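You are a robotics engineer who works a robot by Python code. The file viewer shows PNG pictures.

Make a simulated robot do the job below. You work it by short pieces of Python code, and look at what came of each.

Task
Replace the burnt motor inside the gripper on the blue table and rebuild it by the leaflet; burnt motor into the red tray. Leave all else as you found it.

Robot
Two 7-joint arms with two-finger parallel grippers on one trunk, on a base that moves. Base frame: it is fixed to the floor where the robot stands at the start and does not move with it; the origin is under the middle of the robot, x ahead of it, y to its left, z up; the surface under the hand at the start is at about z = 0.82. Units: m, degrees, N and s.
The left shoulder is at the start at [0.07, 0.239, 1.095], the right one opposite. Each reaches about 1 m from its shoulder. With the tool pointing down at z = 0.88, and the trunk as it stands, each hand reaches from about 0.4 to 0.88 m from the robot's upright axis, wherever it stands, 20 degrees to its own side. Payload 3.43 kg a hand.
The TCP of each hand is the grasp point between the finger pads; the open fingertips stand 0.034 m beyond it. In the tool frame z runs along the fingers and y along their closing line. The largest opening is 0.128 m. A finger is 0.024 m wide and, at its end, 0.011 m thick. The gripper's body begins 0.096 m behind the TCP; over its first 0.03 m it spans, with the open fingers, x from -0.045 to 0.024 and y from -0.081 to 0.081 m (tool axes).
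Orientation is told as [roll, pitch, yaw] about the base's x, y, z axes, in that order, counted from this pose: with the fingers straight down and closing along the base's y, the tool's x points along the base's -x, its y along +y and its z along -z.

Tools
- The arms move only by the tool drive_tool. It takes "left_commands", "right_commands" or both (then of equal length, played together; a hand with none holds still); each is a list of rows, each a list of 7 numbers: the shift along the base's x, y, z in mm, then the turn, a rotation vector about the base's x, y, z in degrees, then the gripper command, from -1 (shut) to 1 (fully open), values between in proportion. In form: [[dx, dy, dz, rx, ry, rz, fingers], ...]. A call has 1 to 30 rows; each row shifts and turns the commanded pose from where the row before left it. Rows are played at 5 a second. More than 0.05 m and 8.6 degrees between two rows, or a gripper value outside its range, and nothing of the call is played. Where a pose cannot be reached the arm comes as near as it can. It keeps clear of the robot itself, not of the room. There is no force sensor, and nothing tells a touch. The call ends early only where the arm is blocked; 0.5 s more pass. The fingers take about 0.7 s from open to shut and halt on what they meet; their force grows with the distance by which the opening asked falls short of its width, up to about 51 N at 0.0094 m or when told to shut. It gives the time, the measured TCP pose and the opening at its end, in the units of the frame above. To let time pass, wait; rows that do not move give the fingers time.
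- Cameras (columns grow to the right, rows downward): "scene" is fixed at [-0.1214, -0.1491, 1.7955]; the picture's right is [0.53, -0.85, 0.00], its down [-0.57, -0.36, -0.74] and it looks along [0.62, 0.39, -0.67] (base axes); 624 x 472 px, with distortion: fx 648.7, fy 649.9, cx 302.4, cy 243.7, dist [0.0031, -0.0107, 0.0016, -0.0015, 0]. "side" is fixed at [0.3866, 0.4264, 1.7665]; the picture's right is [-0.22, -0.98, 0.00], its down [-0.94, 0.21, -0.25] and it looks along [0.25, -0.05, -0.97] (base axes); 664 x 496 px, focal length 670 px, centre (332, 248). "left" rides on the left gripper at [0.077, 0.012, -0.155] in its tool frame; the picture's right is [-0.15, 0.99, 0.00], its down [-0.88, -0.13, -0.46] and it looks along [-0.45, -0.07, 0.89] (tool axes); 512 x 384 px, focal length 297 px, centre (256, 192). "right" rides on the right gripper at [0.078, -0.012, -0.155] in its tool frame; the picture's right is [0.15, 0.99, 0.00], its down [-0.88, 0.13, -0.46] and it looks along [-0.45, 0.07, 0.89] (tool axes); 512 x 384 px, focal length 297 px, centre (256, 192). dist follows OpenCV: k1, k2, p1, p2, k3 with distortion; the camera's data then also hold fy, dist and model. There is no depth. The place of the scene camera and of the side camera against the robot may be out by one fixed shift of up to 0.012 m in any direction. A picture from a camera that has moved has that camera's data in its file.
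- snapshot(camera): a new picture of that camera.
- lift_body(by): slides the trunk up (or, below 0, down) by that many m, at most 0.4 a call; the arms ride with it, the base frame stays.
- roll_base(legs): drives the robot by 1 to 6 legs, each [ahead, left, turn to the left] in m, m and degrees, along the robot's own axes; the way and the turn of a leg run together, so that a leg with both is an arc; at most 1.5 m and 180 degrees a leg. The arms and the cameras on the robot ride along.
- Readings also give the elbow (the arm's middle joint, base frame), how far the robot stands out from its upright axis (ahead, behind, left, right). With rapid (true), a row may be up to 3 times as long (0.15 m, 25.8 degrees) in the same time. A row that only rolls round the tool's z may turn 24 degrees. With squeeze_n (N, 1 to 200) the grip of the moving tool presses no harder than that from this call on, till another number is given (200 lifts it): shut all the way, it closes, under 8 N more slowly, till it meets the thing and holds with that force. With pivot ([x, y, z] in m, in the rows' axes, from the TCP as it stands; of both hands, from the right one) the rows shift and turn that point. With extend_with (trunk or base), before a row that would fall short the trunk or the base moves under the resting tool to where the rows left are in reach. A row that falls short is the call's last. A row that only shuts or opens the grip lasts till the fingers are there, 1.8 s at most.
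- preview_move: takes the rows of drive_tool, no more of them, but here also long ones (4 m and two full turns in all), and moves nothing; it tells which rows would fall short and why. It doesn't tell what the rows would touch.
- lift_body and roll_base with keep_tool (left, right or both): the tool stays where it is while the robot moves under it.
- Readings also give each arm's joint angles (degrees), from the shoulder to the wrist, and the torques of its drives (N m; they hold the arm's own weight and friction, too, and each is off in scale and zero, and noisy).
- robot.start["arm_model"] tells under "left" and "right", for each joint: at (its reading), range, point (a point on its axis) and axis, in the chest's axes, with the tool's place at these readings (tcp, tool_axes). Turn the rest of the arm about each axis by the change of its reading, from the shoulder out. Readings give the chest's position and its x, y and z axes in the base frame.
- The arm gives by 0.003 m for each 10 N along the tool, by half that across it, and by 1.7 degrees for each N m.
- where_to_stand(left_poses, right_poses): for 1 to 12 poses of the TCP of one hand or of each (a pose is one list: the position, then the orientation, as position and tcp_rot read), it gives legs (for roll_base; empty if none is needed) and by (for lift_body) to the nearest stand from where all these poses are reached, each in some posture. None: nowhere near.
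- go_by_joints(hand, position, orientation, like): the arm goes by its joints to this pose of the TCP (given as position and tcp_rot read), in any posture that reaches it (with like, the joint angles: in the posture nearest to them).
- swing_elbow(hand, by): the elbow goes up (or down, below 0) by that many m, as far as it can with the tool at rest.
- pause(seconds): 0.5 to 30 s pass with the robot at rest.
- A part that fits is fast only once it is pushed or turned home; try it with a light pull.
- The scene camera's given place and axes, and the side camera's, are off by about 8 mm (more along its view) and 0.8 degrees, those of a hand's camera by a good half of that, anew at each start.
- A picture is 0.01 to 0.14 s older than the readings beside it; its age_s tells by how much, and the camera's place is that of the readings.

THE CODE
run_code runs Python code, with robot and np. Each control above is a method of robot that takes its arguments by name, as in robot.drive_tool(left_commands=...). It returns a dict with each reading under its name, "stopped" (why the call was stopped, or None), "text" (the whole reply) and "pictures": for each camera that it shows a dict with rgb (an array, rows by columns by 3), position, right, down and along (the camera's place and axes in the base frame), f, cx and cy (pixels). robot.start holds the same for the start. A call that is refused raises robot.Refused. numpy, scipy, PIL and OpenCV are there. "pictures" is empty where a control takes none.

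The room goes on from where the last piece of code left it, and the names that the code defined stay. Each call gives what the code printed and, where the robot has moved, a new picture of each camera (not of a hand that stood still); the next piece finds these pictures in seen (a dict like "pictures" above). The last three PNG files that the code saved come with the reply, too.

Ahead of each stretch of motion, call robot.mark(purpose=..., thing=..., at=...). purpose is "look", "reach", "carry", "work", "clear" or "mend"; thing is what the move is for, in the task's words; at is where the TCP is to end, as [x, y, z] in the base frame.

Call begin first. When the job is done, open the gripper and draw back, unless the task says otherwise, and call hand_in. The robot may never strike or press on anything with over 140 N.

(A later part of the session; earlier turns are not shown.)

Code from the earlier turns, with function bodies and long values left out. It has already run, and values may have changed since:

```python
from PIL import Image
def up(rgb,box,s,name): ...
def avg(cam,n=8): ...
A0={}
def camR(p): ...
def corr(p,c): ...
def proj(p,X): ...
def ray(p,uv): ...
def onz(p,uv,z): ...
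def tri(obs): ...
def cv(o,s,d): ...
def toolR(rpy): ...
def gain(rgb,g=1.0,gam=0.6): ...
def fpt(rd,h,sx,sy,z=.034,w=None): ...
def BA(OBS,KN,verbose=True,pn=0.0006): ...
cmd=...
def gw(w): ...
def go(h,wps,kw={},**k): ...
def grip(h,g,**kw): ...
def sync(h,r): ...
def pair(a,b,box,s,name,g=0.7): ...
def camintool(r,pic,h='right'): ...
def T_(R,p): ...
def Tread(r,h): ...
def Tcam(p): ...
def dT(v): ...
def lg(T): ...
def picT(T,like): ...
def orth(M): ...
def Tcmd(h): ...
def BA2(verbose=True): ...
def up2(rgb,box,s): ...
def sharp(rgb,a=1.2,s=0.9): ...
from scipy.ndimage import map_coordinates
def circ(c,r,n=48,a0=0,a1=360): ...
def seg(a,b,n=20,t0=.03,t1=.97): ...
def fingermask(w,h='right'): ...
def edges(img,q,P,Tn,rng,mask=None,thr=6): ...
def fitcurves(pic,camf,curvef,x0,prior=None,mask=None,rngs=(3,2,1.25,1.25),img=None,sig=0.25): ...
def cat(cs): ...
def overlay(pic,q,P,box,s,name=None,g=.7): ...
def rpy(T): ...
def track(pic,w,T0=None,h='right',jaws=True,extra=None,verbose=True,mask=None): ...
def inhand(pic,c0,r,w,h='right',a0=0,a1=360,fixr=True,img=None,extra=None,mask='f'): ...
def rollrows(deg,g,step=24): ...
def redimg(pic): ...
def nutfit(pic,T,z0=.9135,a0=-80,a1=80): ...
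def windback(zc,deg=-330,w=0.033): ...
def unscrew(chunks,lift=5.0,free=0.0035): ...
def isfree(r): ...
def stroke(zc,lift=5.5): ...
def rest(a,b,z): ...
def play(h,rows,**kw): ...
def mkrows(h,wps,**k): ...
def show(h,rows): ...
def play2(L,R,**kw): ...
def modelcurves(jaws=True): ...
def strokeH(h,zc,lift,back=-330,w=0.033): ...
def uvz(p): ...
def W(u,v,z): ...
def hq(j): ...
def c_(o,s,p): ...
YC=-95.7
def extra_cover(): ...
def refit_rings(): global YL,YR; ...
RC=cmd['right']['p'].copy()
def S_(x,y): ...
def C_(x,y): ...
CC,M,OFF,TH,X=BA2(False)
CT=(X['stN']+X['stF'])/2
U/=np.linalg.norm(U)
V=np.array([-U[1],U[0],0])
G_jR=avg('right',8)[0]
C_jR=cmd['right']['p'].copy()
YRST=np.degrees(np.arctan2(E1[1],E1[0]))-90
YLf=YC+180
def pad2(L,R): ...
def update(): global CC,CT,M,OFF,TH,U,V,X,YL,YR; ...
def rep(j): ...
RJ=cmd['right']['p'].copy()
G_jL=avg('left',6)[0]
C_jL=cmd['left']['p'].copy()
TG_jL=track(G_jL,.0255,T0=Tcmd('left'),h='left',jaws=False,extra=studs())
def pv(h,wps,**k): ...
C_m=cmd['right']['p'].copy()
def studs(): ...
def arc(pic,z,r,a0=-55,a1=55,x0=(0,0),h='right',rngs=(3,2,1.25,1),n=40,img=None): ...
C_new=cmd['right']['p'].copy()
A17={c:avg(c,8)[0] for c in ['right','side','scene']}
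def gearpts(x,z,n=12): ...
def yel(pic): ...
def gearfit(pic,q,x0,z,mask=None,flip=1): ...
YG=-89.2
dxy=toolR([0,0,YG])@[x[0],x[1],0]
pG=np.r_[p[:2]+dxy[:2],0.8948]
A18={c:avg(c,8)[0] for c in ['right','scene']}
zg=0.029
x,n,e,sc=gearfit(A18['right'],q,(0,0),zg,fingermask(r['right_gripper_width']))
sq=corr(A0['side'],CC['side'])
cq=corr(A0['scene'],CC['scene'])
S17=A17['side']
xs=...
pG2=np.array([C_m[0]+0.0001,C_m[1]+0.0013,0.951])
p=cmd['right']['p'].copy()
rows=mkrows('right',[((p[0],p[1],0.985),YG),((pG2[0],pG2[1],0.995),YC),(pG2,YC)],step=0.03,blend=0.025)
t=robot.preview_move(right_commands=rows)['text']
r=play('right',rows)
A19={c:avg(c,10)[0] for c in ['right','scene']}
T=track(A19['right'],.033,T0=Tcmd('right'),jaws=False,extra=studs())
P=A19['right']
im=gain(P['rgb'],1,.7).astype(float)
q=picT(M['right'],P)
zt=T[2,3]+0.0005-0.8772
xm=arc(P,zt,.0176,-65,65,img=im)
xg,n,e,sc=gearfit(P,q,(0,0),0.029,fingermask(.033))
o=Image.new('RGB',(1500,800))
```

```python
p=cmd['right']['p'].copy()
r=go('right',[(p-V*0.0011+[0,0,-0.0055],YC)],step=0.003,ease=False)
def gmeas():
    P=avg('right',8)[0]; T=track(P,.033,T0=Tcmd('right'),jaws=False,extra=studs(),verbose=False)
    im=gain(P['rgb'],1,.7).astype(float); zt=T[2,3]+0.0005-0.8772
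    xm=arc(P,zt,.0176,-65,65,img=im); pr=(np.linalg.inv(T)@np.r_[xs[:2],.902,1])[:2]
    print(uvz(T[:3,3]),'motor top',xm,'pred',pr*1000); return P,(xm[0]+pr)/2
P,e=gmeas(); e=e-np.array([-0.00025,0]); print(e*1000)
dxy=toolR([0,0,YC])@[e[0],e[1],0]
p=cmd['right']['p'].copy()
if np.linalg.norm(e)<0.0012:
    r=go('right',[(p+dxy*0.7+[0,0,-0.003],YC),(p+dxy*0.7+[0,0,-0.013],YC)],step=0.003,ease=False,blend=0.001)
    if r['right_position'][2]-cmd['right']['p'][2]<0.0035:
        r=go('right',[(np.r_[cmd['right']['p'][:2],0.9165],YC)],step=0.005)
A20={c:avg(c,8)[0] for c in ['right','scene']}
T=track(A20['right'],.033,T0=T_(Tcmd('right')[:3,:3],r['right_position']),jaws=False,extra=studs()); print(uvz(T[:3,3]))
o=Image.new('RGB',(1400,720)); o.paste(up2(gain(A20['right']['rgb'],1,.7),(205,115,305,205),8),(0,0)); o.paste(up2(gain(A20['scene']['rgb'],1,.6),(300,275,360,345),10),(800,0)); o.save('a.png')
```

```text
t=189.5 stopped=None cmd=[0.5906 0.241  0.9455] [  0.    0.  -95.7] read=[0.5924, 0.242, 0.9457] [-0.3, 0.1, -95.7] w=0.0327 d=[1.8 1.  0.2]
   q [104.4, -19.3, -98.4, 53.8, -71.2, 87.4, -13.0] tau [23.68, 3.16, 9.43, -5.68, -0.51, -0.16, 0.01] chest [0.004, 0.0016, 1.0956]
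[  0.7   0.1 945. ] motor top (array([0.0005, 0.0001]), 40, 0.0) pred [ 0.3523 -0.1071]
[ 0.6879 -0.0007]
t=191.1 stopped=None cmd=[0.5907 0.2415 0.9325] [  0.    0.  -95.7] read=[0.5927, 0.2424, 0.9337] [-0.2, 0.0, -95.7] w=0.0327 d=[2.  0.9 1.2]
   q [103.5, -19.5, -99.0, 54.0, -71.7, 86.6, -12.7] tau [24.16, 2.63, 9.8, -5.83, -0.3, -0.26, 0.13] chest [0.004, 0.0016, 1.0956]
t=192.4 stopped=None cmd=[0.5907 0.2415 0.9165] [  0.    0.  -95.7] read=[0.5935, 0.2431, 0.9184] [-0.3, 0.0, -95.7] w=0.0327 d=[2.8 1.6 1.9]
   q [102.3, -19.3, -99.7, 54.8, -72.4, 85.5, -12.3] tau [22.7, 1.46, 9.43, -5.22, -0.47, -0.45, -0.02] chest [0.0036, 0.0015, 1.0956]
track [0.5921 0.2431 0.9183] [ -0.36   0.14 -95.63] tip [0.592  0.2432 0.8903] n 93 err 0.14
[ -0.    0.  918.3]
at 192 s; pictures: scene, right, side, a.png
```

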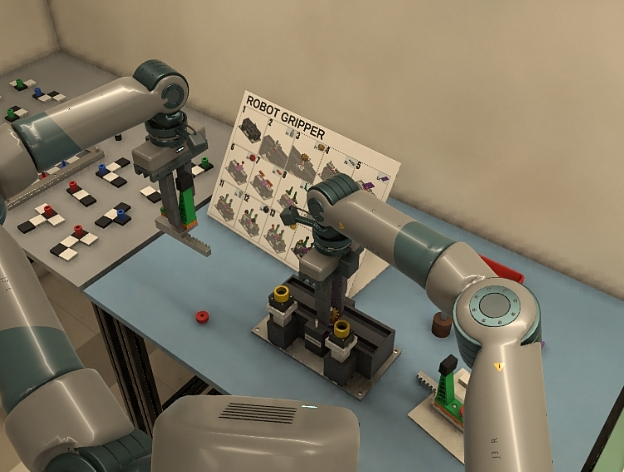

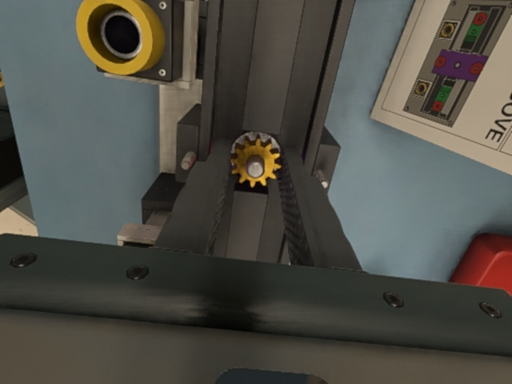

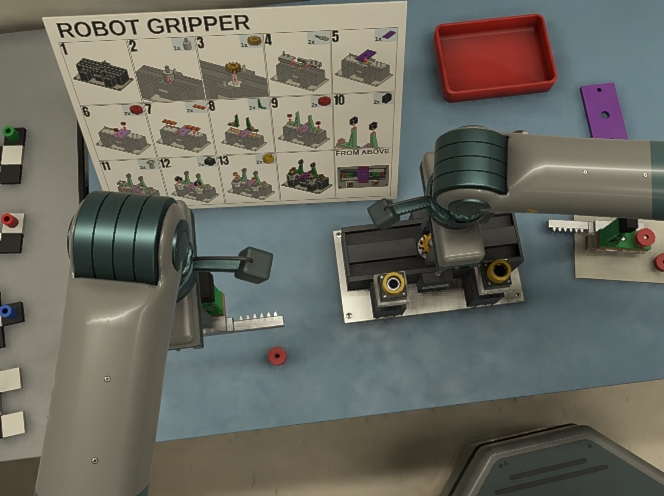

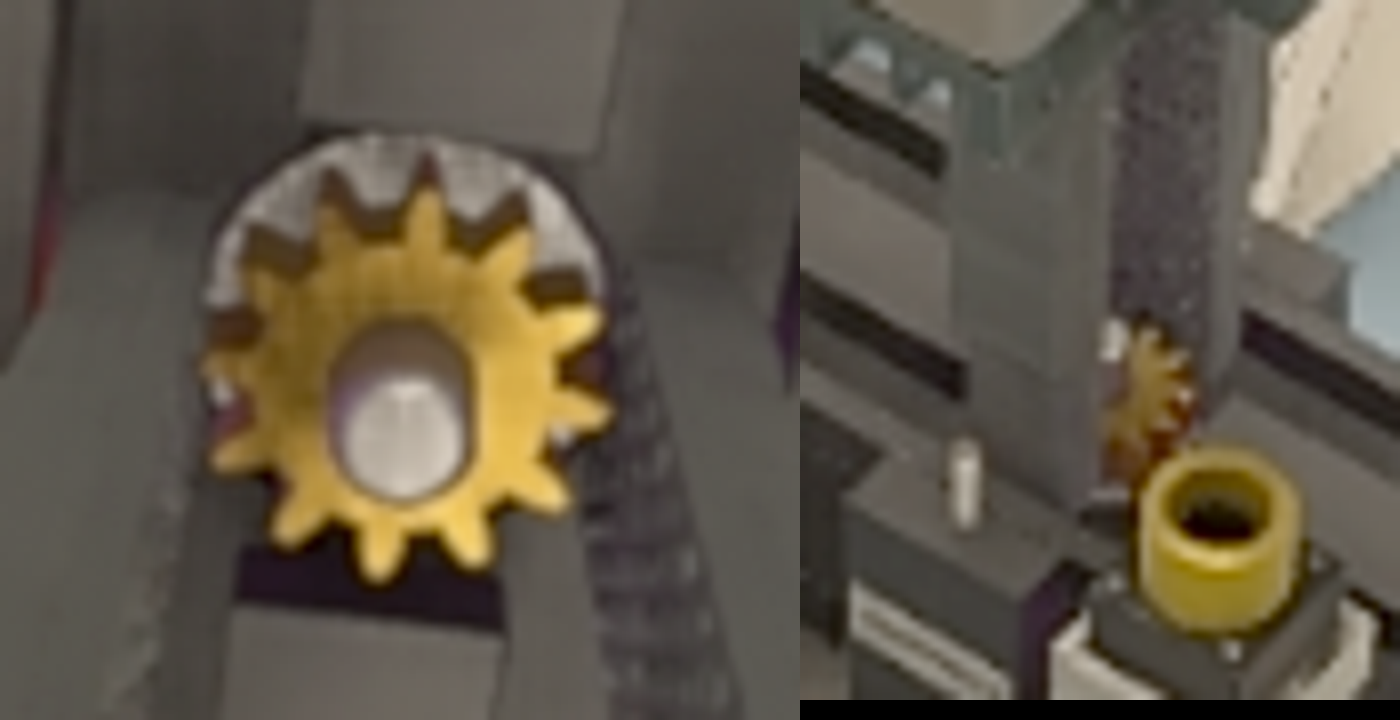

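```python
p=cmd['right']['p'].copy()
r=play('right',[[0,0,-1.5,0,0,0,-1]])
robot.mark(purpose='clear',thing='gear on the new motor',at=[float(p[0]),float(p[1]),1.0])
r=play('right',[[0,0,2.5,0,0,0,-1],[0,0,0,0,0,0,gw(0.0372)],[0,0,0,0,0,0,gw(0.0372)],[0,0,0,0,0,0,gw(0.0372)],[0,0,4,0,0,0,gw(0.0372)],[0,0,8,0,0,0,gw(0.0372)]])
robot.mark(purpose='reach',thing='right jaw with its rack',at=RJ.tolist())
p=cmd['right']['p'].copy()
rows=mkrows('right',[((p[0],p[1],1.03),YC),((RJ[0],RJ[1],1.03),YRST),((RJ[0],RJ[1],0.905),YRST)],step=0.036,blend=0.02,g=gw(0.042),gfrac=(0.1,0.5))
show('right',rows)
t=robot.preview_move(right_commands=rows)['text']; assert 'every row' in t,t
r=play('right',rows)
A21={c:avg(c,8)[0] for c in ['right','side','scene']}
xg,n,e,sc=gearfit(A21['side'],sq,CT[:2],0.890); print('gear',uvz(np.r_[xg[:2],.89]),'phase',(np.degrees(xg[2])+5.77+15)%30-15,n,e)
o=Image.new('RGB',(1900,800)); o.paste(up2(gain(A21['right']['rgb'],1,.8),(190,0,350,250),3),(0,0)); o.paste(Image.fromarray(overlay(A21['side'],sq,gearpts(xg,.89)[0],(405,210,462,275),12)),(500,0)); o.paste(up2(gain(A21['scene']['rgb'],1,.6),(300,280,360,345),11),(1200,0)); o.save('a.png')
```

```text
t=193.0 stopped=None cmd=[0.5907 0.2415 0.915 ] [  0.    0.  -95.7] read=[0.5934, 0.243, 0.9184] [-0.2, 0.1, -95.7] w=0.0327 d=[2.7 1.5 3.4]
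   q [102.3, -19.2, -99.7, 55.0, -72.5, 85.4, -12.2] tau [21.41, 2.73, 8.79, -5.99, -0.62, 0.09, 0.1] chest [0.0034, 0.0016, 1.0957]
t=194.9 stopped=None cmd=[0.5907 0.2415 0.9295] [  0.    0.  -95.7] read=[0.5923, 0.2432, 0.9291] [-0.3, 0.0, -95.7] w=0.0371 d=[ 1.6  1.7 -0.4]
   q [103.2, -19.2, -99.1, 54.7, -72.0, 86.3, -12.3] tau [25.08, 2.86, 9.98, -6.29, -0.44, -0.07, -0.01] chest [0.0039, 0.0016, 1.0956]
[[   0.591    0.242    0.948  -95.7  ]
 [   0.591    0.242    0.982  -95.7  ]
 [   0.591    0.241    1.017  -95.73 ]
 [   0.586    0.214    1.03   -96.856]
 [   0.581    0.18     1.03   -98.251]
 [   0.576    0.146    1.03   -99.646]
 [   0.57     0.112    1.03  -101.041]
 [   0.565    0.079    1.03  -102.435]
 [   0.559    0.045    1.03  -103.83 ]
 [   0.554    0.011    1.03  -105.225]
 [   0.549   -0.018    1.019 -106.436]
 [   0.549   -0.02     0.985 -106.496]
 [   0.549   -0.02     0.951 -106.496]
 [   0.549   -0.02     0.917 -106.496]
 [   0.549   -0.02     0.905 -106.496]]
t=198.4 stopped=None cmd=[ 0.5492 -0.0195  0.905 ] [   0.     0.  -106.5] read=[0.549, -0.0193, 0.9069] [0.0, -0.2, -106.5] w=0.0413 d=[-0.2  0.2  1.9]
   q [105.3, 18.2, -102.2, 103.9, -77.6, 79.7, 9.2] tau [23.69, -1.59, 11.41, -5.19, -0.66, -0.41, 0.09] chest [0.0047, 0.001, 1.0958]
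gear [ -0.2  -0.2 890. ] phase 0.9067423193524498 56 0.13
at 198 s; pictures: scene, right, side, a.png
```

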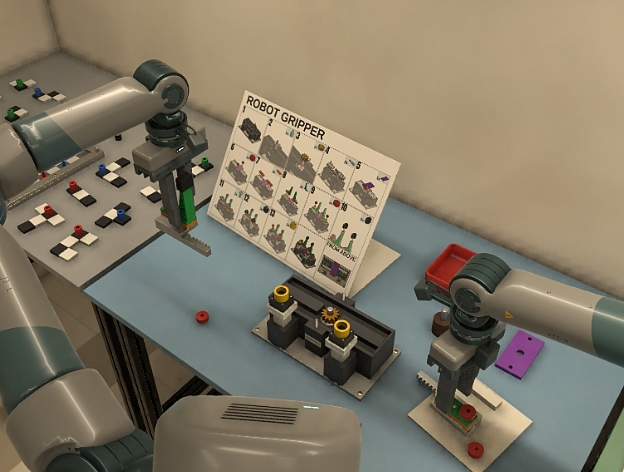

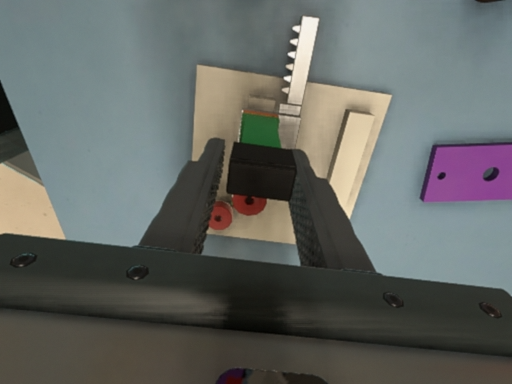

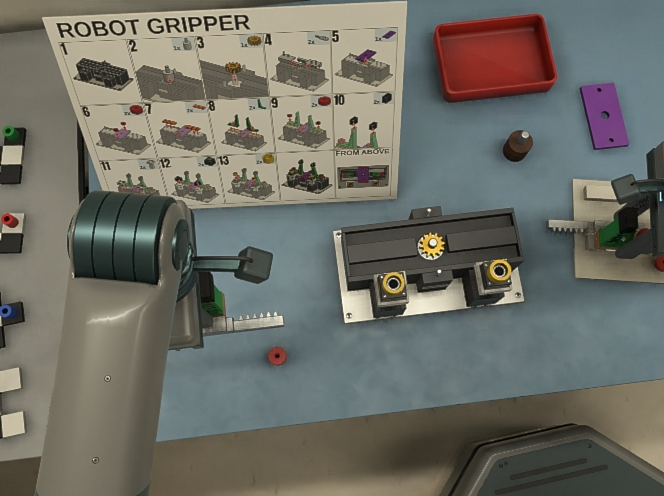

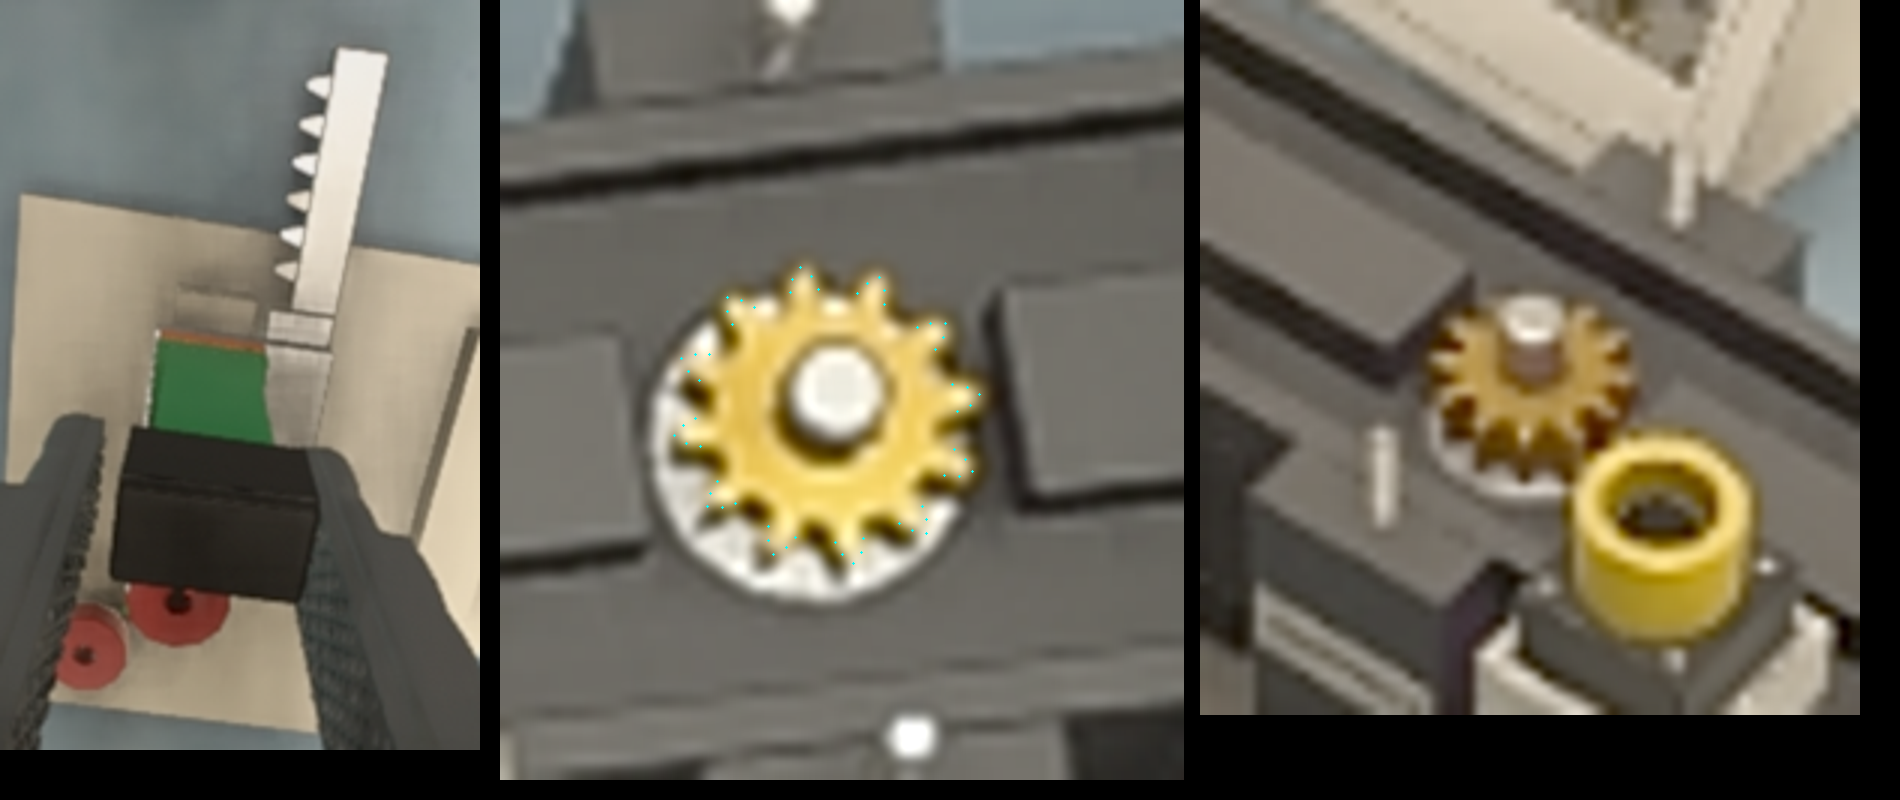

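```python
r=go('right',[((RJ[0]+0.0005,RJ[1],0.8822),YRST)],step=0.01,g=gw(0.036))
r=grip('right',-1)
pJ2=C_jR+V*0.0088
robot.mark(purpose='carry',thing='right jaw with its rack into the housing',at=pJ2.tolist())
p=cmd['right']['p'].copy()
r=go('right',[(p+[0,0,0.02],YRST)],step=0.008,ease=False)
assert r['right_gripper_width']>0.024
rows=mkrows('right',[((p[0],p[1],0.985),YRST),(np.r_[(pJ2-V*0.135)[:2],1.0],YC-1),((pJ2[0],pJ2[1],0.998),YC),((pJ2[0],pJ2[1],0.958),YC)],step=0.026,rstep=6,blend=0.018)
show('right',rows)
t=robot.preview_move(right_commands=rows)['text']; assert 'every row' in t,t
r=play('right',rows)
A22={c:avg(c,8)[0] for c in ['right']}
T=track(A22['right'],.0255,T0=Tcmd('right'),jaws=False,extra=studs()); print(uvz(T[:3,3]))
pair(G_jR['rgb'],A22['right']['rgb'],(215,0,375,245),5,'a.png')
```

```text
t=199.7 stopped=None cmd=[ 0.5497 -0.0195  0.8822] [   0.     0.  -106.5] read=[0.5521, -0.0192, 0.8826] [-0.2, -0.3, -106.5] w=0.0359 d=[2.4 0.3 0.4]
   q [103.2, 17.8, -103.3, 103.8, -79.7, 78.4, 9.6] tau [23.99, -0.9, 11.14, -3.45, -0.48, -0.34, 0.04] chest [0.0048, 0.0009, 1.0958]
t=200.2 stopped=None cmd=[ 0.5497 -0.0195  0.8822] [   0.     0.  -106.5] read=[0.5522, -0.0195, 0.8825] [-0.1, -0.1, -106.5] w=0.0253 d=[2.5 0.  0.3]
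   q [103.2, 18.0, -103.3, 104.0, -80.0, 78.2, 9.7] tau [24.78, -0.68, 11.58, -5.68, -0.67, -0.08, 0.02] chest [0.0047, 0.001, 1.0958]
t=201.3 stopped=None cmd=[ 0.5497 -0.0195  0.9022] [   0.     0.  -106.5] read=[0.5513, -0.0182, 0.902] [0.0, 0.0, -106.5] w=0.0253 d=[ 1.6  1.3 -0.2]
   q [105.2, 18.0, -102.8, 103.9, -78.0, 78.8, 9.3] tau [25.64, -1.0, 12.99, -5.58, -0.37, -0.18, 0.21] chest [0.0049, 0.001, 1.0962]
[[   0.55    -0.02     0.916 -106.496]
 [   0.55    -0.02     0.94  -106.496]
 [   0.55    -0.02     0.965 -106.496]
 [   0.553   -0.01     0.986 -105.13 ]
 [   0.56     0.012    0.992 -101.79 ]
 [   0.567    0.035    0.997  -98.461]
 [   0.572    0.059    1.     -96.668]
 [   0.574    0.083    0.999  -96.425]
 [   0.577    0.108    0.999  -96.244]
 [   0.579    0.132    0.999  -96.062]
 [   0.582    0.157    0.998  -95.88 ]
 [   0.584    0.178    0.991  -95.718]
 [   0.584    0.181    0.967  -95.7  ]
 [   0.584    0.181    0.958  -95.7  ]]
t=204.8 stopped=None cmd=[0.5841 0.1808 0.958 ] [  0.    0.  -95.7] read=[0.5849, 0.1825, 0.9578] [0.1, 0.0, -95.7] w=0.0253 d=[ 0.8  1.7 -0.2]
   q [105.9, -9.4, -97.1, 69.1, -72.2, 86.5, -7.6] tau [25.43, 3.72, 12.09, -5.09, -0.5, -0.09, -0.09] chest [0.0046, 0.0015, 1.0961]
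track [0.5853 0.1835 0.9578] [  0.08  -0.57 -95.55] tip [0.5854 0.1832 0.9298] n 147 err 0.13
[ -0.8 -60.  957.8]
at 205 s; pictures: scene, right, side, a.png
```

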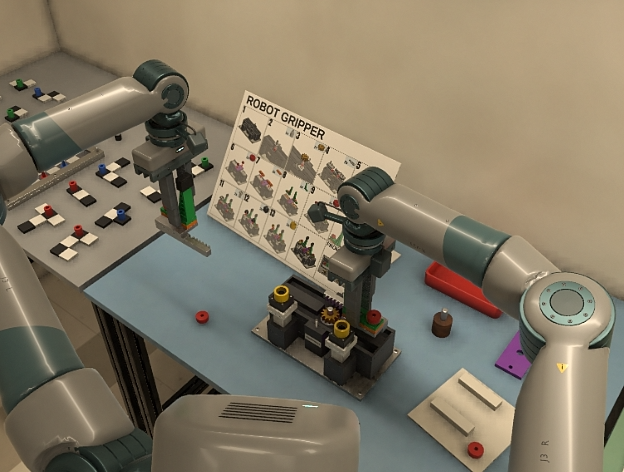

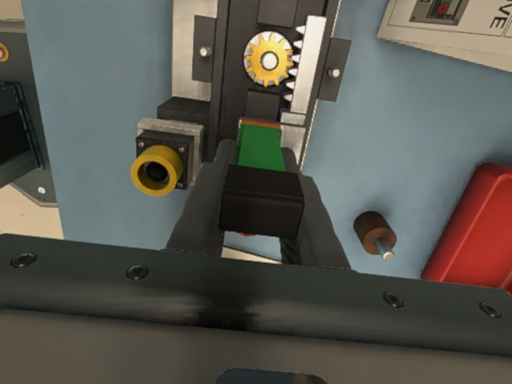

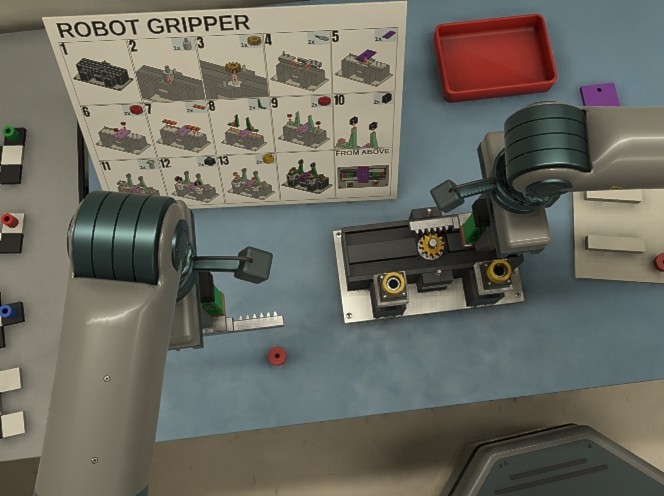

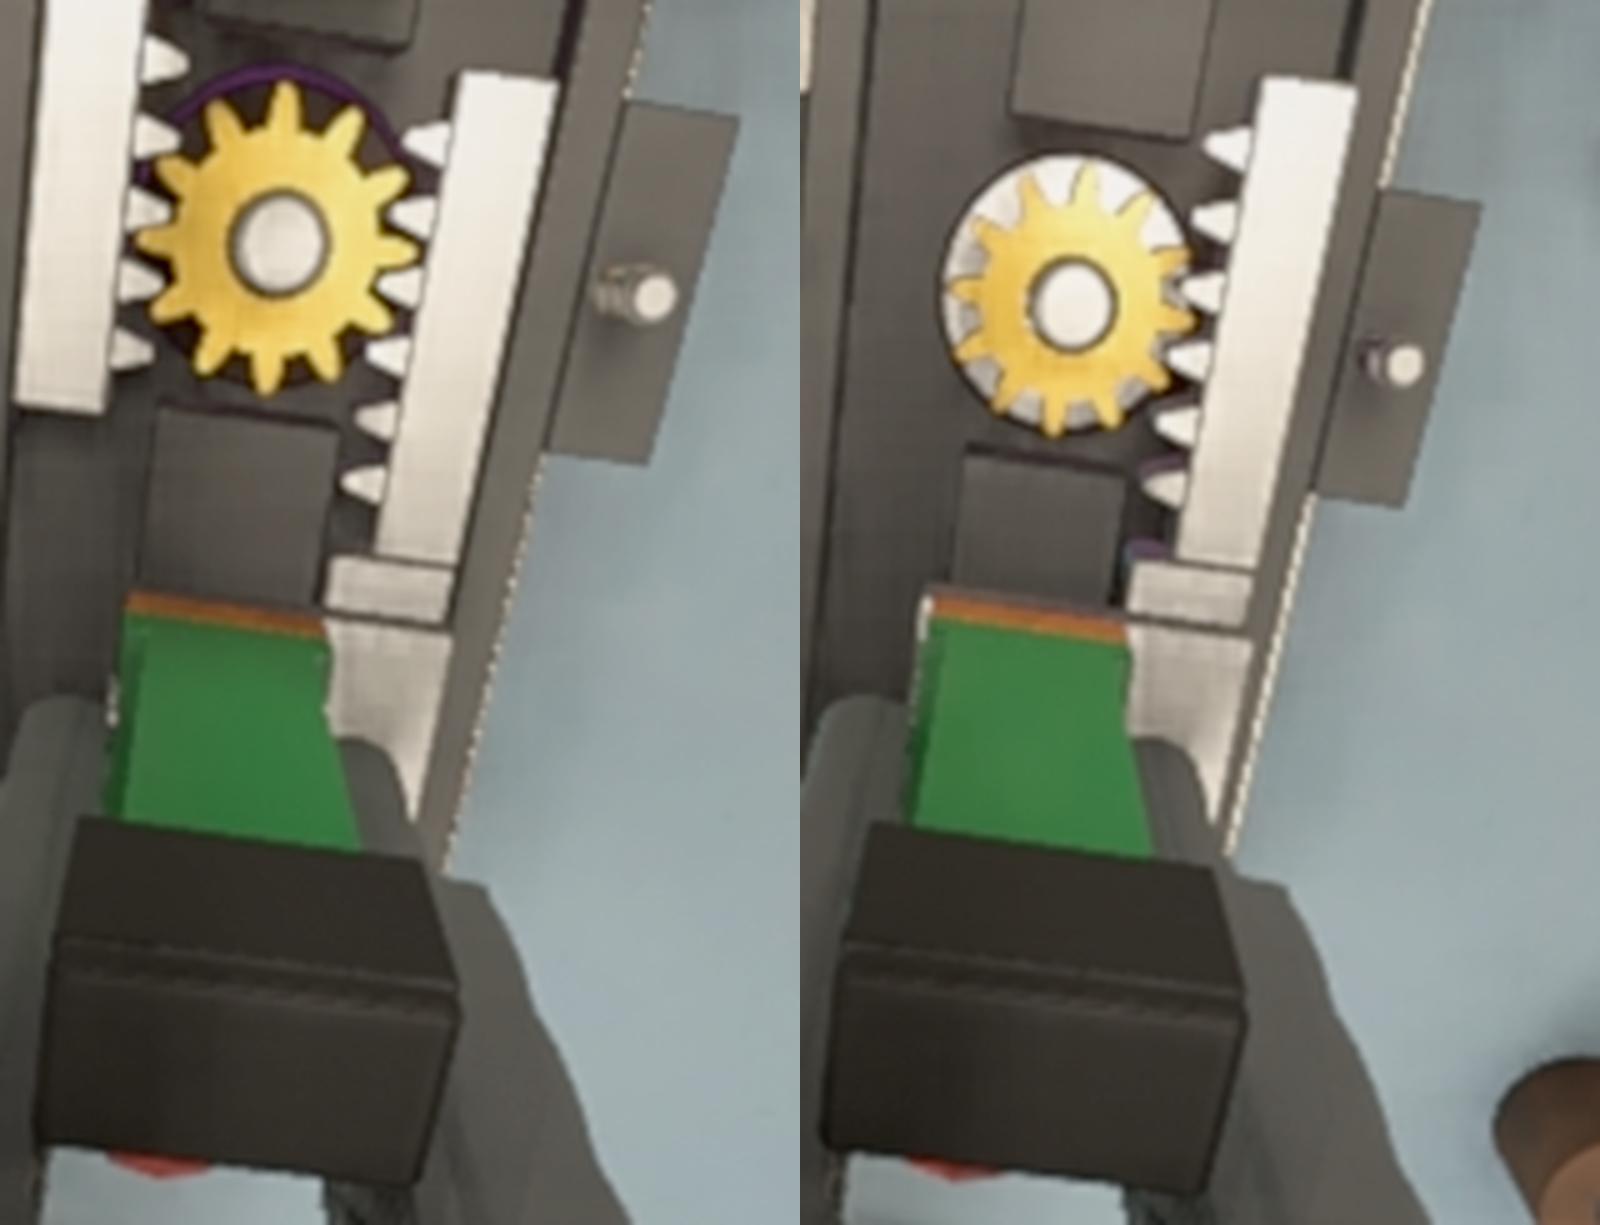

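```python
def tl(pic,uv,z,h='right'): return onz(picT(M[h],pic),uv,z)[:2]*1000
def linefit(pic,z,y0,x0,x1,h='right',n=24,img=None):
    q=picT(M[h],pic); xm=(x0+x1)/2
    f=lambda p: seg([x0,p[0]+p[1]*(x0-xm),z],[x1,p[0]+p[1]*(x1-xm),z],n,0,1)
    p,nn,e=fitcurves(pic,lambda x:q,f,[y0,0],lambda p:np.array([(p[0]-y0)/.003,p[1]/.05]),None,rngs=(2,1.5,1,1),img=img)
    return f"y={p[0]*1000:.2f} @x={xm*1000:.0f} slope={np.degrees(p[1]):.2f} n={nn} e={e:.2f}"
for nm,P,zh,off in (('out',G_jR,0.937,0),('now',A22['right'],0.9578,800)):
    im=gain(P['rgb'],1,.6).astype(float); zr=0.047; zw=zh-0.8905
    print(nm,'rack outer',linefit(P,zr,.029,.035,.085,img=im),'| bar inner',linefit(P,zr,.0185,.08,.088,img=im))
    print('   rib far edge',linefit(P,zw,.0118,.028,.040,img=im),linefit(P,zw,.0118,.084 if off else .094,.10,img=im),'| wall outer',linefit(P,zw,.037,.035,.10,img=im),'| near wall inner',linefit(P,zw,-.0305,.0,.10,img=im))
P=A22['right']
print('teeth now',[np.round(tl(P,c_((215-160,0),5,p),.047),1).tolist() for p in [(1205,146),(1190,220),(1181,290),(1167,357),(1154,426),(1141,486)]])
print('teeth out',[np.round(tl(G_jR,c_((215,0),5,p),.047),1).tolist() for p in [(402,143),(387,215),(377,286),(366,353),(354,420),(341,483)]])
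q=picT(M['right'],P); xg,n,e,sc=gearfit(P,q,(0.06,0.0005),0.9578-0.890); print('gear',xg[:2]*1000,np.degrees(xg[2]),n,e,'tooth tip',tl(P,c_((55,0),5,(1196,321)),.0678))
xg0,n,e,sc=gearfit(G_jR,q,(0.068,0.0),0.047); print('gear out',xg0[:2]*1000,np.degrees(xg0[2]),n,e)
```

```text
out rack outer y=29.28 @x=60 slope=-0.30 n=24 e=0.01 | bar inner y=17.99 @x=84 slope=-7.50 n=24 e=0.25
numpy/_core/fromnumeric.py:3860: RuntimeWarning: Mean of empty slice.
  return _methods._mean(a, axis=axis, dtype=dtype,
numpy/_core/_methods.py:144: RuntimeWarning: invalid value encountered in scalar divide
  ret = ret.dtype.type(ret / rcount)
   rib far edge y=10.96 @x=34 slope=-1.22 n=24 e=0.06 y=11.80 @x=97 slope=0.00 n=0 e=nan | wall outer y=36.57 @x=68 slope=-0.46 n=21 e=0.11 | near wall inner y=-30.89 @x=50 slope=0.83 n=21 e=0.24
now rack outer y=29.41 @x=60 slope=-0.25 n=24 e=0.01 | bar inner y=18.36 @x=84 slope=-6.60 n=24 e=0.12
   rib far edge y=12.49 @x=34 slope=-0.57 n=21 e=0.11 y=12.52 @x=92 slope=0.17 n=17 e=0.11 | wall outer y=38.30 @x=68 slope=0.53 n=22 e=0.12 | near wall inner y=-30.10 @x=50 slope=0.09 n=21 e=0.01
teeth now [[80.3, 12.7], [72.3, 12.5], [64.6, 12.9], [56.8, 12.7], [48.5, 12.6], [41.0, 12.4]]
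teeth out [[80.5, 12.3], [72.8, 12.0], [65.0, 12.4], [57.3, 12.5], [49.3, 12.5], [41.4, 12.3]]
gear [59.9892  0.7129] -0.8468398308611949 59 0.39 tooth tip [60.4493 18.1272]
gear out [67.5258 -0.6241] -5.373193170414291 58 0.14
at 205 s; pictures: none, as the robot has not moved
```

```python
import warnings; warnings.filterwarnings('ignore')
p=cmd['right']['p'].copy(); YJ=-96.05
r=go('right',[(p+U*0.0005+V*0.0004+[0,0,-0.0045],YJ)],step=0.0025,ease=False)
def jmeas(P,h,zr,sgn=1,xg0=0.06):
    T=track(P,.0255,T0=T_(Tcmd(h)[:3,:3],r[h+'_position']),h=h,jaws=False,extra=studs(),verbose=False); zh=T[2,3]; zw=zh-0.8905
    im=gain(P['rgb'],1,.6).astype(float); print(uvz(T[:3,3]),np.round(rpy(T),2))
    print('rack outer',linefit(P,zr,sgn*.029,.035,.085,img=im,h=h),'| wall outer',linefit(P,zw,sgn*.037,.035,.10,img=im,h=h),'| other wall inner',linefit(P,zw,-sgn*.0305,.0,.10,img=im,h=h))
    xg,n,e,sc=gearfit(P,picT(M[h],P),(xg0,0.0),zh-0.890); print('gear',xg[:2]*1000,np.degrees(xg[2]),n,e)
    return T,xg
P=avg('right',8)[0]; T,xg=jmeas(P,'right',.047)
up(gain(P['rgb'],1,.7),(215,0,375,160),5,'a.png')
```

```text
t=205.8 stopped=None cmd=[0.5846 0.1812 0.9535] [  0.    0.  -96.1] read=[0.5861, 0.1826, 0.9543] [-0.1, -0.1, -96.2] w=0.0253 d=[1.5 1.4 0.8]
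   q [105.5, -9.4, -97.3, 68.9, -72.3, 86.4, -7.3] tau [24.72, 2.82, 11.5, -5.02, -0.53, -0.3, 0.1] chest [0.0046, 0.0015, 1.0961]
[  0.5 -60.1 954.1] [ -0.09  -0.64 -96.07]
rack outer y=29.42 @x=60 slope=-0.25 n=24 e=0.00 | wall outer y=36.69 @x=68 slope=0.10 n=23 e=0.06 | other wall inner y=-31.59 @x=50 slope=-0.41 n=21 e=0.12
gear [60.1998 -0.853 ] -1.434905686621735 58 0.38
at 206 s; pictures: scene, right, side, a.png
```

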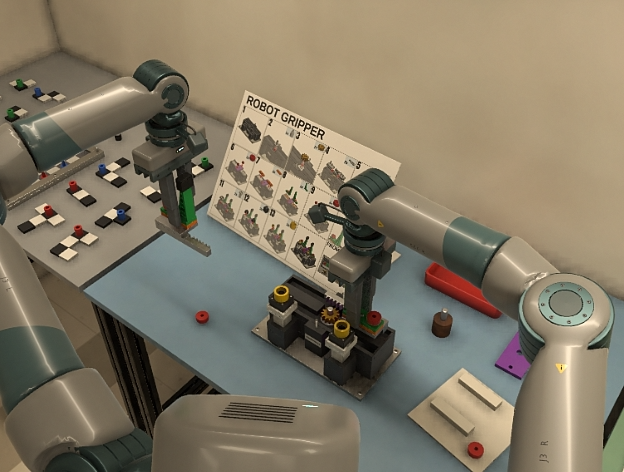

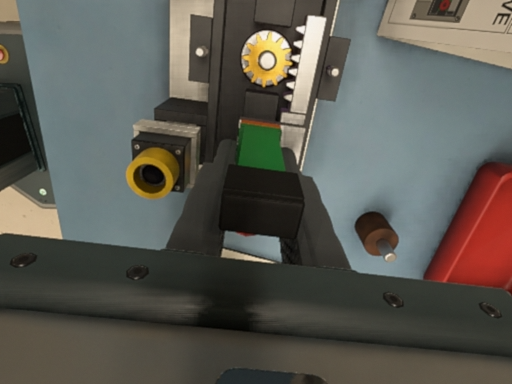

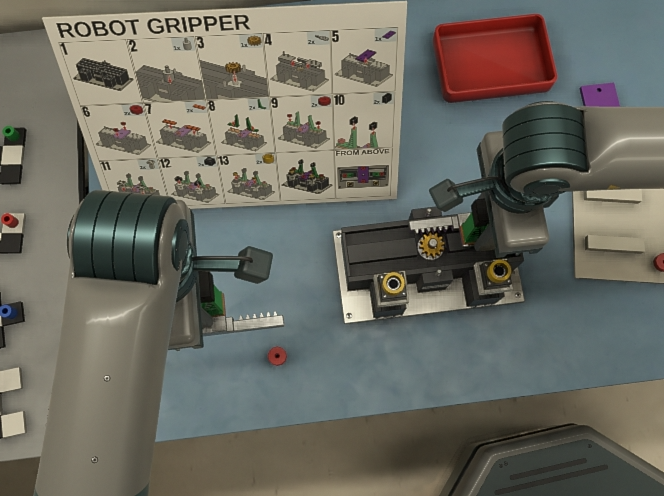

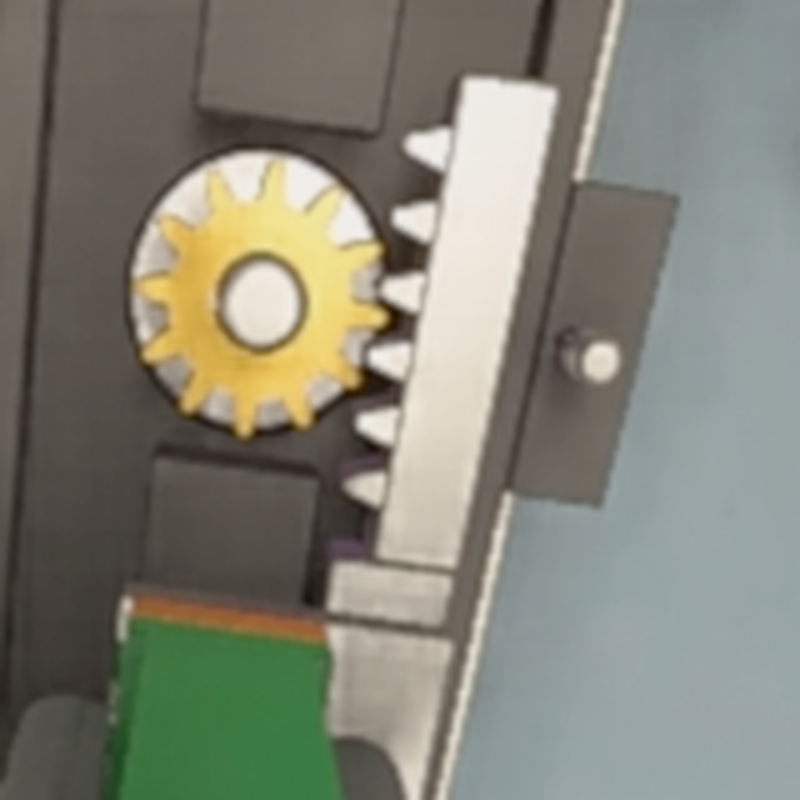

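```python
p=cmd['right']['p'].copy()-U*0.0003; t0=r['right_joint torques'][0]
r=go('right',[(np.r_[p[:2],0.9445],YJ)],step=0.003,ease=False)
if r['right_position'][2]-0.9445<0.003 and r['right_joint torques'][0]>t0-2.5:
    r=go('right',[(np.r_[p[:2],0.9345],YJ)],step=0.0035,ease=False)
P=avg('right',8)[0]; T,xg=jmeas(P,'right',.047); sc=avg('scene',4)[0]
o=Image.new('RGB',(1700,800)); o.paste(up2(gain(P['rgb'],1,.7),(215,0,375,160),5),(0,0)); o.paste(up2(gain(sc['rgb'],1,.6),(310,280,400,360),10),(800,0)); o.save('a.png')
```

```text
t=207.1 stopped=None cmd=[0.5843 0.1812 0.9445] [  0.    0.  -96.1] read=[0.5854, 0.1822, 0.9454] [0.0, -0.1, -96.2] w=0.0253 d=[1.1 1.  0.9]
   q [104.9, -9.5, -97.8, 69.3, -72.8, 85.7, -6.9] tau [25.71, 4.0, 11.39, -5.93, -0.59, -0.38, -0.08] chest [0.0047, 0.0015, 1.0961]
t=208.0 stopped=None cmd=[0.5843 0.1812 0.9345] [  0.    0.  -96.1] read=[0.5867, 0.1837, 0.9387] [0.0, -0.1, -96.2] w=0.0253 d=[2.4 2.5 4.2]
   q [104.3, -9.6, -98.1, 69.4, -73.3, 85.3, -6.9] tau [23.94, 1.5, 10.1, -4.74, -0.38, -0.14, -0.04] chest [0.0044, 0.0015, 1.0962]
[  0.4 -59.6 937.8] [ -0.07  -0.91 -96.02]
rack outer y=29.52 @x=60 slope=-0.33 n=24 e=0.01 | wall outer y=37.09 @x=68 slope=0.75 n=19 e=0.24 | other wall inner y=-31.49 @x=50 slope=-0.39 n=21 e=0.12
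gear [59.537  -0.7216] -1.1771606640317736 59 0.43
at 208 s; pictures: scene, right, side, a.png
```

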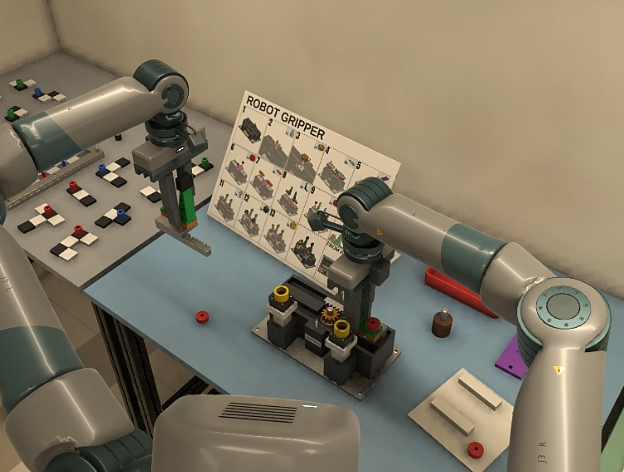

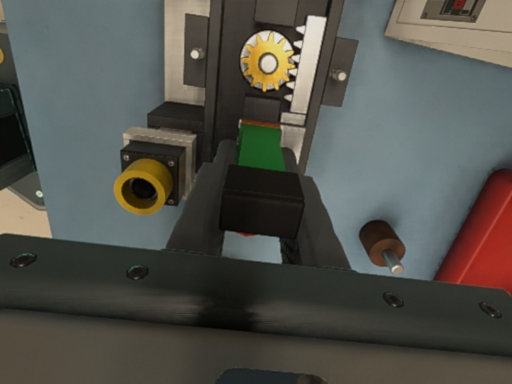

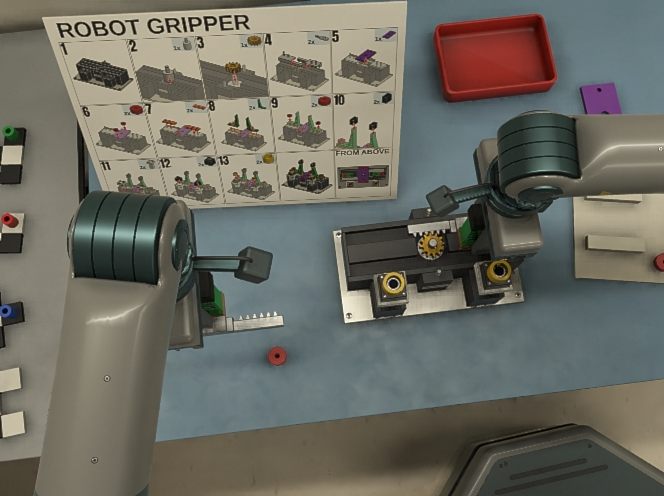

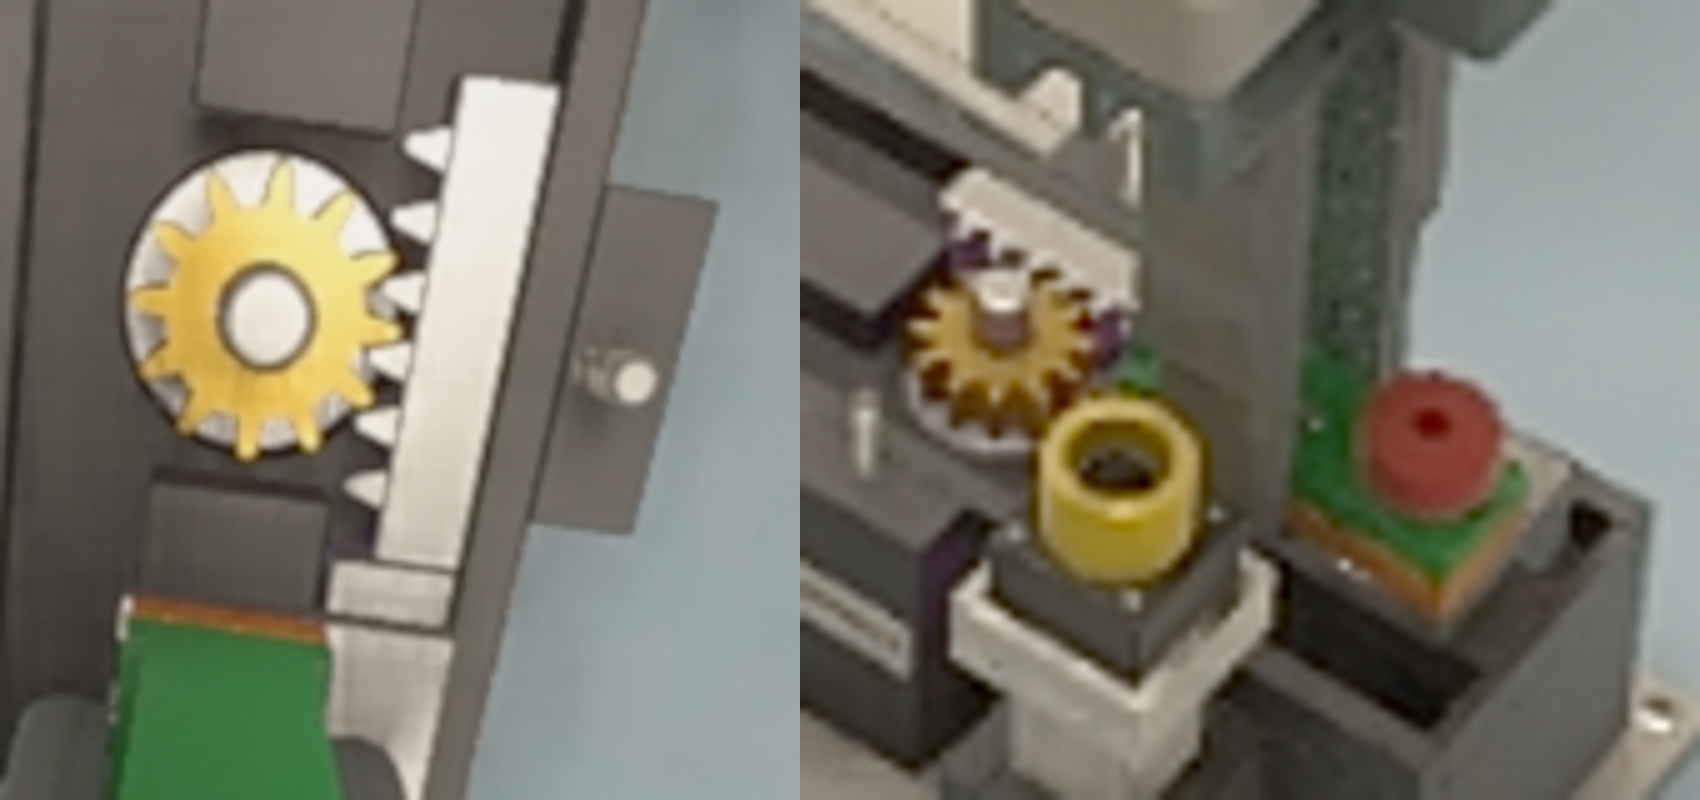

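```python
robot.mark(purpose='clear',thing='right jaw in the housing',at=[float(cmd['right']['p'][0]),float(cmd['right']['p'][1]),1.075])
d_=-V*1.1
r=play('right',[[d_[0],d_[1],2.5,0,0,0,-1],[0,0,0,0,0,0,gw(0.031)],[0,0,0.5,0,0,0,gw(0.040)]])
p=cmd['right']['p'].copy()
Rr=mkrows('right',[((p[0],p[1],1.085),YJ),((0.68,0.03,1.075),YC),((RC[0],RC[1],0.97),YC),((RC[0],RC[1],0.885),YC)],step=0.036,blend=0.012,g=gw(0.120),gfrac=(0.35,0.8))
pJL2=C_jL-V*0.0038
pl=cmd['left']['p'].copy()
L=mkrows('left',[((pJL2[0]-0.001,pJL2[1]+0.02,1.045),YLf),((pJL2[0],pJL2[1],1.01),YLf),((pJL2[0],pJL2[1],0.957),YLf)],step=0.03,blend=0.02)
L=[[0,0,0,0,0,0,-1]]*4+L
L,Rr=pad2(L,Rr); show('right',Rr); show('left',L)
t=robot.preview_move(left_commands=L,right_commands=Rr)['text']; print(t); assert 'every row' in t
robot.mark(purpose='carry',thing='left jaw with its rack into the housing (right hand goes to the cover)',at=pJL2.tolist())
r=play2(L,Rr)
P=avg('left',6)[0]; T,xg=jmeas(P,'left',.048,sgn=1)
r_=r; r={'left_position':TG_jL[:3,3]}; jmeas(G_jL,'left',.048,xg0=0.065); r=r_
pair(G_jL['rgb'],P['rgb'],(195,0,335,160),5,'a.png')
```

```text
t=209.2 stopped=None cmd=[0.5842 0.1801 0.9375] [  0.    0.  -96.1] read=[0.5854, 0.1813, 0.9384] [0.0, -0.3, -96.2] w=0.0395 d=[1.2 1.2 0.9]
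   q [104.4, -9.5, -98.1, 69.4, -73.1, 85.5, -7.0] tau [25.22, 1.66, 11.52, -4.67, -0.44, -0.13, 0.03] chest [0.0045, 0.0014, 1.0961]
[[  0.584   0.18    0.956 -96.05 ]
 [  0.584   0.18    0.99  -96.05 ]
 [  0.584   0.18    1.023 -96.05 ]
 [  0.584   0.18    1.057 -96.05 ]
 [  0.59    0.171   1.084 -96.029]
 [  0.608   0.143   1.083 -95.963]
 [  0.626   0.115   1.081 -95.897]
 [  0.644   0.086   1.079 -95.831]
 [  0.662   0.058   1.077 -95.765]
 [  0.68    0.03    1.073 -95.705]
 [  0.694   0.007   1.053 -95.7  ]
 [  0.707  -0.016   1.031 -95.7  ]
 [  0.72   -0.038   1.01  -95.7  ]
 [  0.733  -0.06    0.989 -95.7  ]
 [  0.745  -0.079   0.964 -95.7  ]
 [  0.745  -0.08    0.93  -95.7  ]
 [  0.745  -0.08    0.897 -95.7  ]
 [  0.745  -0.08    0.885 -95.7  ]]
[[ 0.55   0.54   1.05  84.3  ]
 [ 0.55   0.54   1.05  84.3  ]
 [ 0.55   0.54   1.05  84.3  ]
 [ 0.55   0.54   1.05  84.3  ]
 [ 0.553  0.525  1.05  84.3  ]
 [ 0.56   0.497  1.049 84.3  ]
 [ 0.566  0.469  1.048 84.3  ]
 [ 0.572  0.442  1.048 84.3  ]
 [ 0.578  0.414  1.047 84.3  ]
 [ 0.584  0.386  1.046 84.3  ]
 [ 0.591  0.358  1.046 84.3  ]
 [ 0.596  0.331  1.043 84.3  ]
 [ 0.599  0.312  1.023 84.3  ]
 [ 0.599  0.305  0.995 84.3  ]
 [ 0.599  0.305  0.967 84.3  ]
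 [ 0.599  0.305  0.957 84.3  ]
 [ 0.599  0.305  0.957 84.3  ]
 [ 0.599  0.305  0.957 84.3  ]]
every row is in reach
left t=213.2 stopped=None cmd=[0.5991 0.3045 0.957 ] 84.3 read=[0.5993, 0.3041, 0.9596] [-0.1, -0.1, 84.4] w=0.0255 d=[ 0.2 -0.4  2.6]
   q [-52.0, 136.1, 49.4, 102.3, 113.9, -73.7, 130.0] tau [31.19, 9.14, 8.81, -2.64, 0.25, -0.29, -0.13]
right t=213.2 stopped=None cmd=[ 0.745 -0.08   0.885] -95.7 read=[0.7471, -0.0782, 0.8862] [-0.2, -0.1, -95.7] w=0.1195 d=[2.1 1.8 1.2]
   q [97.7, 12.5, -101.0, 61.4, -78.8, 85.5, -37.0] tau [28.8, -1.01, 10.43, -3.59, -0.61, -0.2, -0.02]
[  0.5  60.8 958.3] [ 0.02 -0.55 84.32]
rack outer y=29.21 @x=60 slope=-0.04 n=24 e=0.03 | wall outer y=37.95 @x=68 slope=0.90 n=17 e=0.18 | other wall inner y=-29.70 @x=50 slope=0.91 n=22 e=0.18
gear [60.5139  0.7758] 0.03910087184012669 44 0.27
[  0.5  65.2 938. ] [ 0.03 -0.65 84.46]
rack outer y=29.36 @x=60 slope=-0.05 n=24 e=0.12 | wall outer y=37.92 @x=68 slope=-0.15 n=19 e=0.13 | other wall inner y=-30.25 @x=50 slope=0.01 n=24 e=0.06
gear [65.7448  0.4421] -6.578816305427311 59 0.25
at 213 s; pictures: scene, right, left, side, a.png
```

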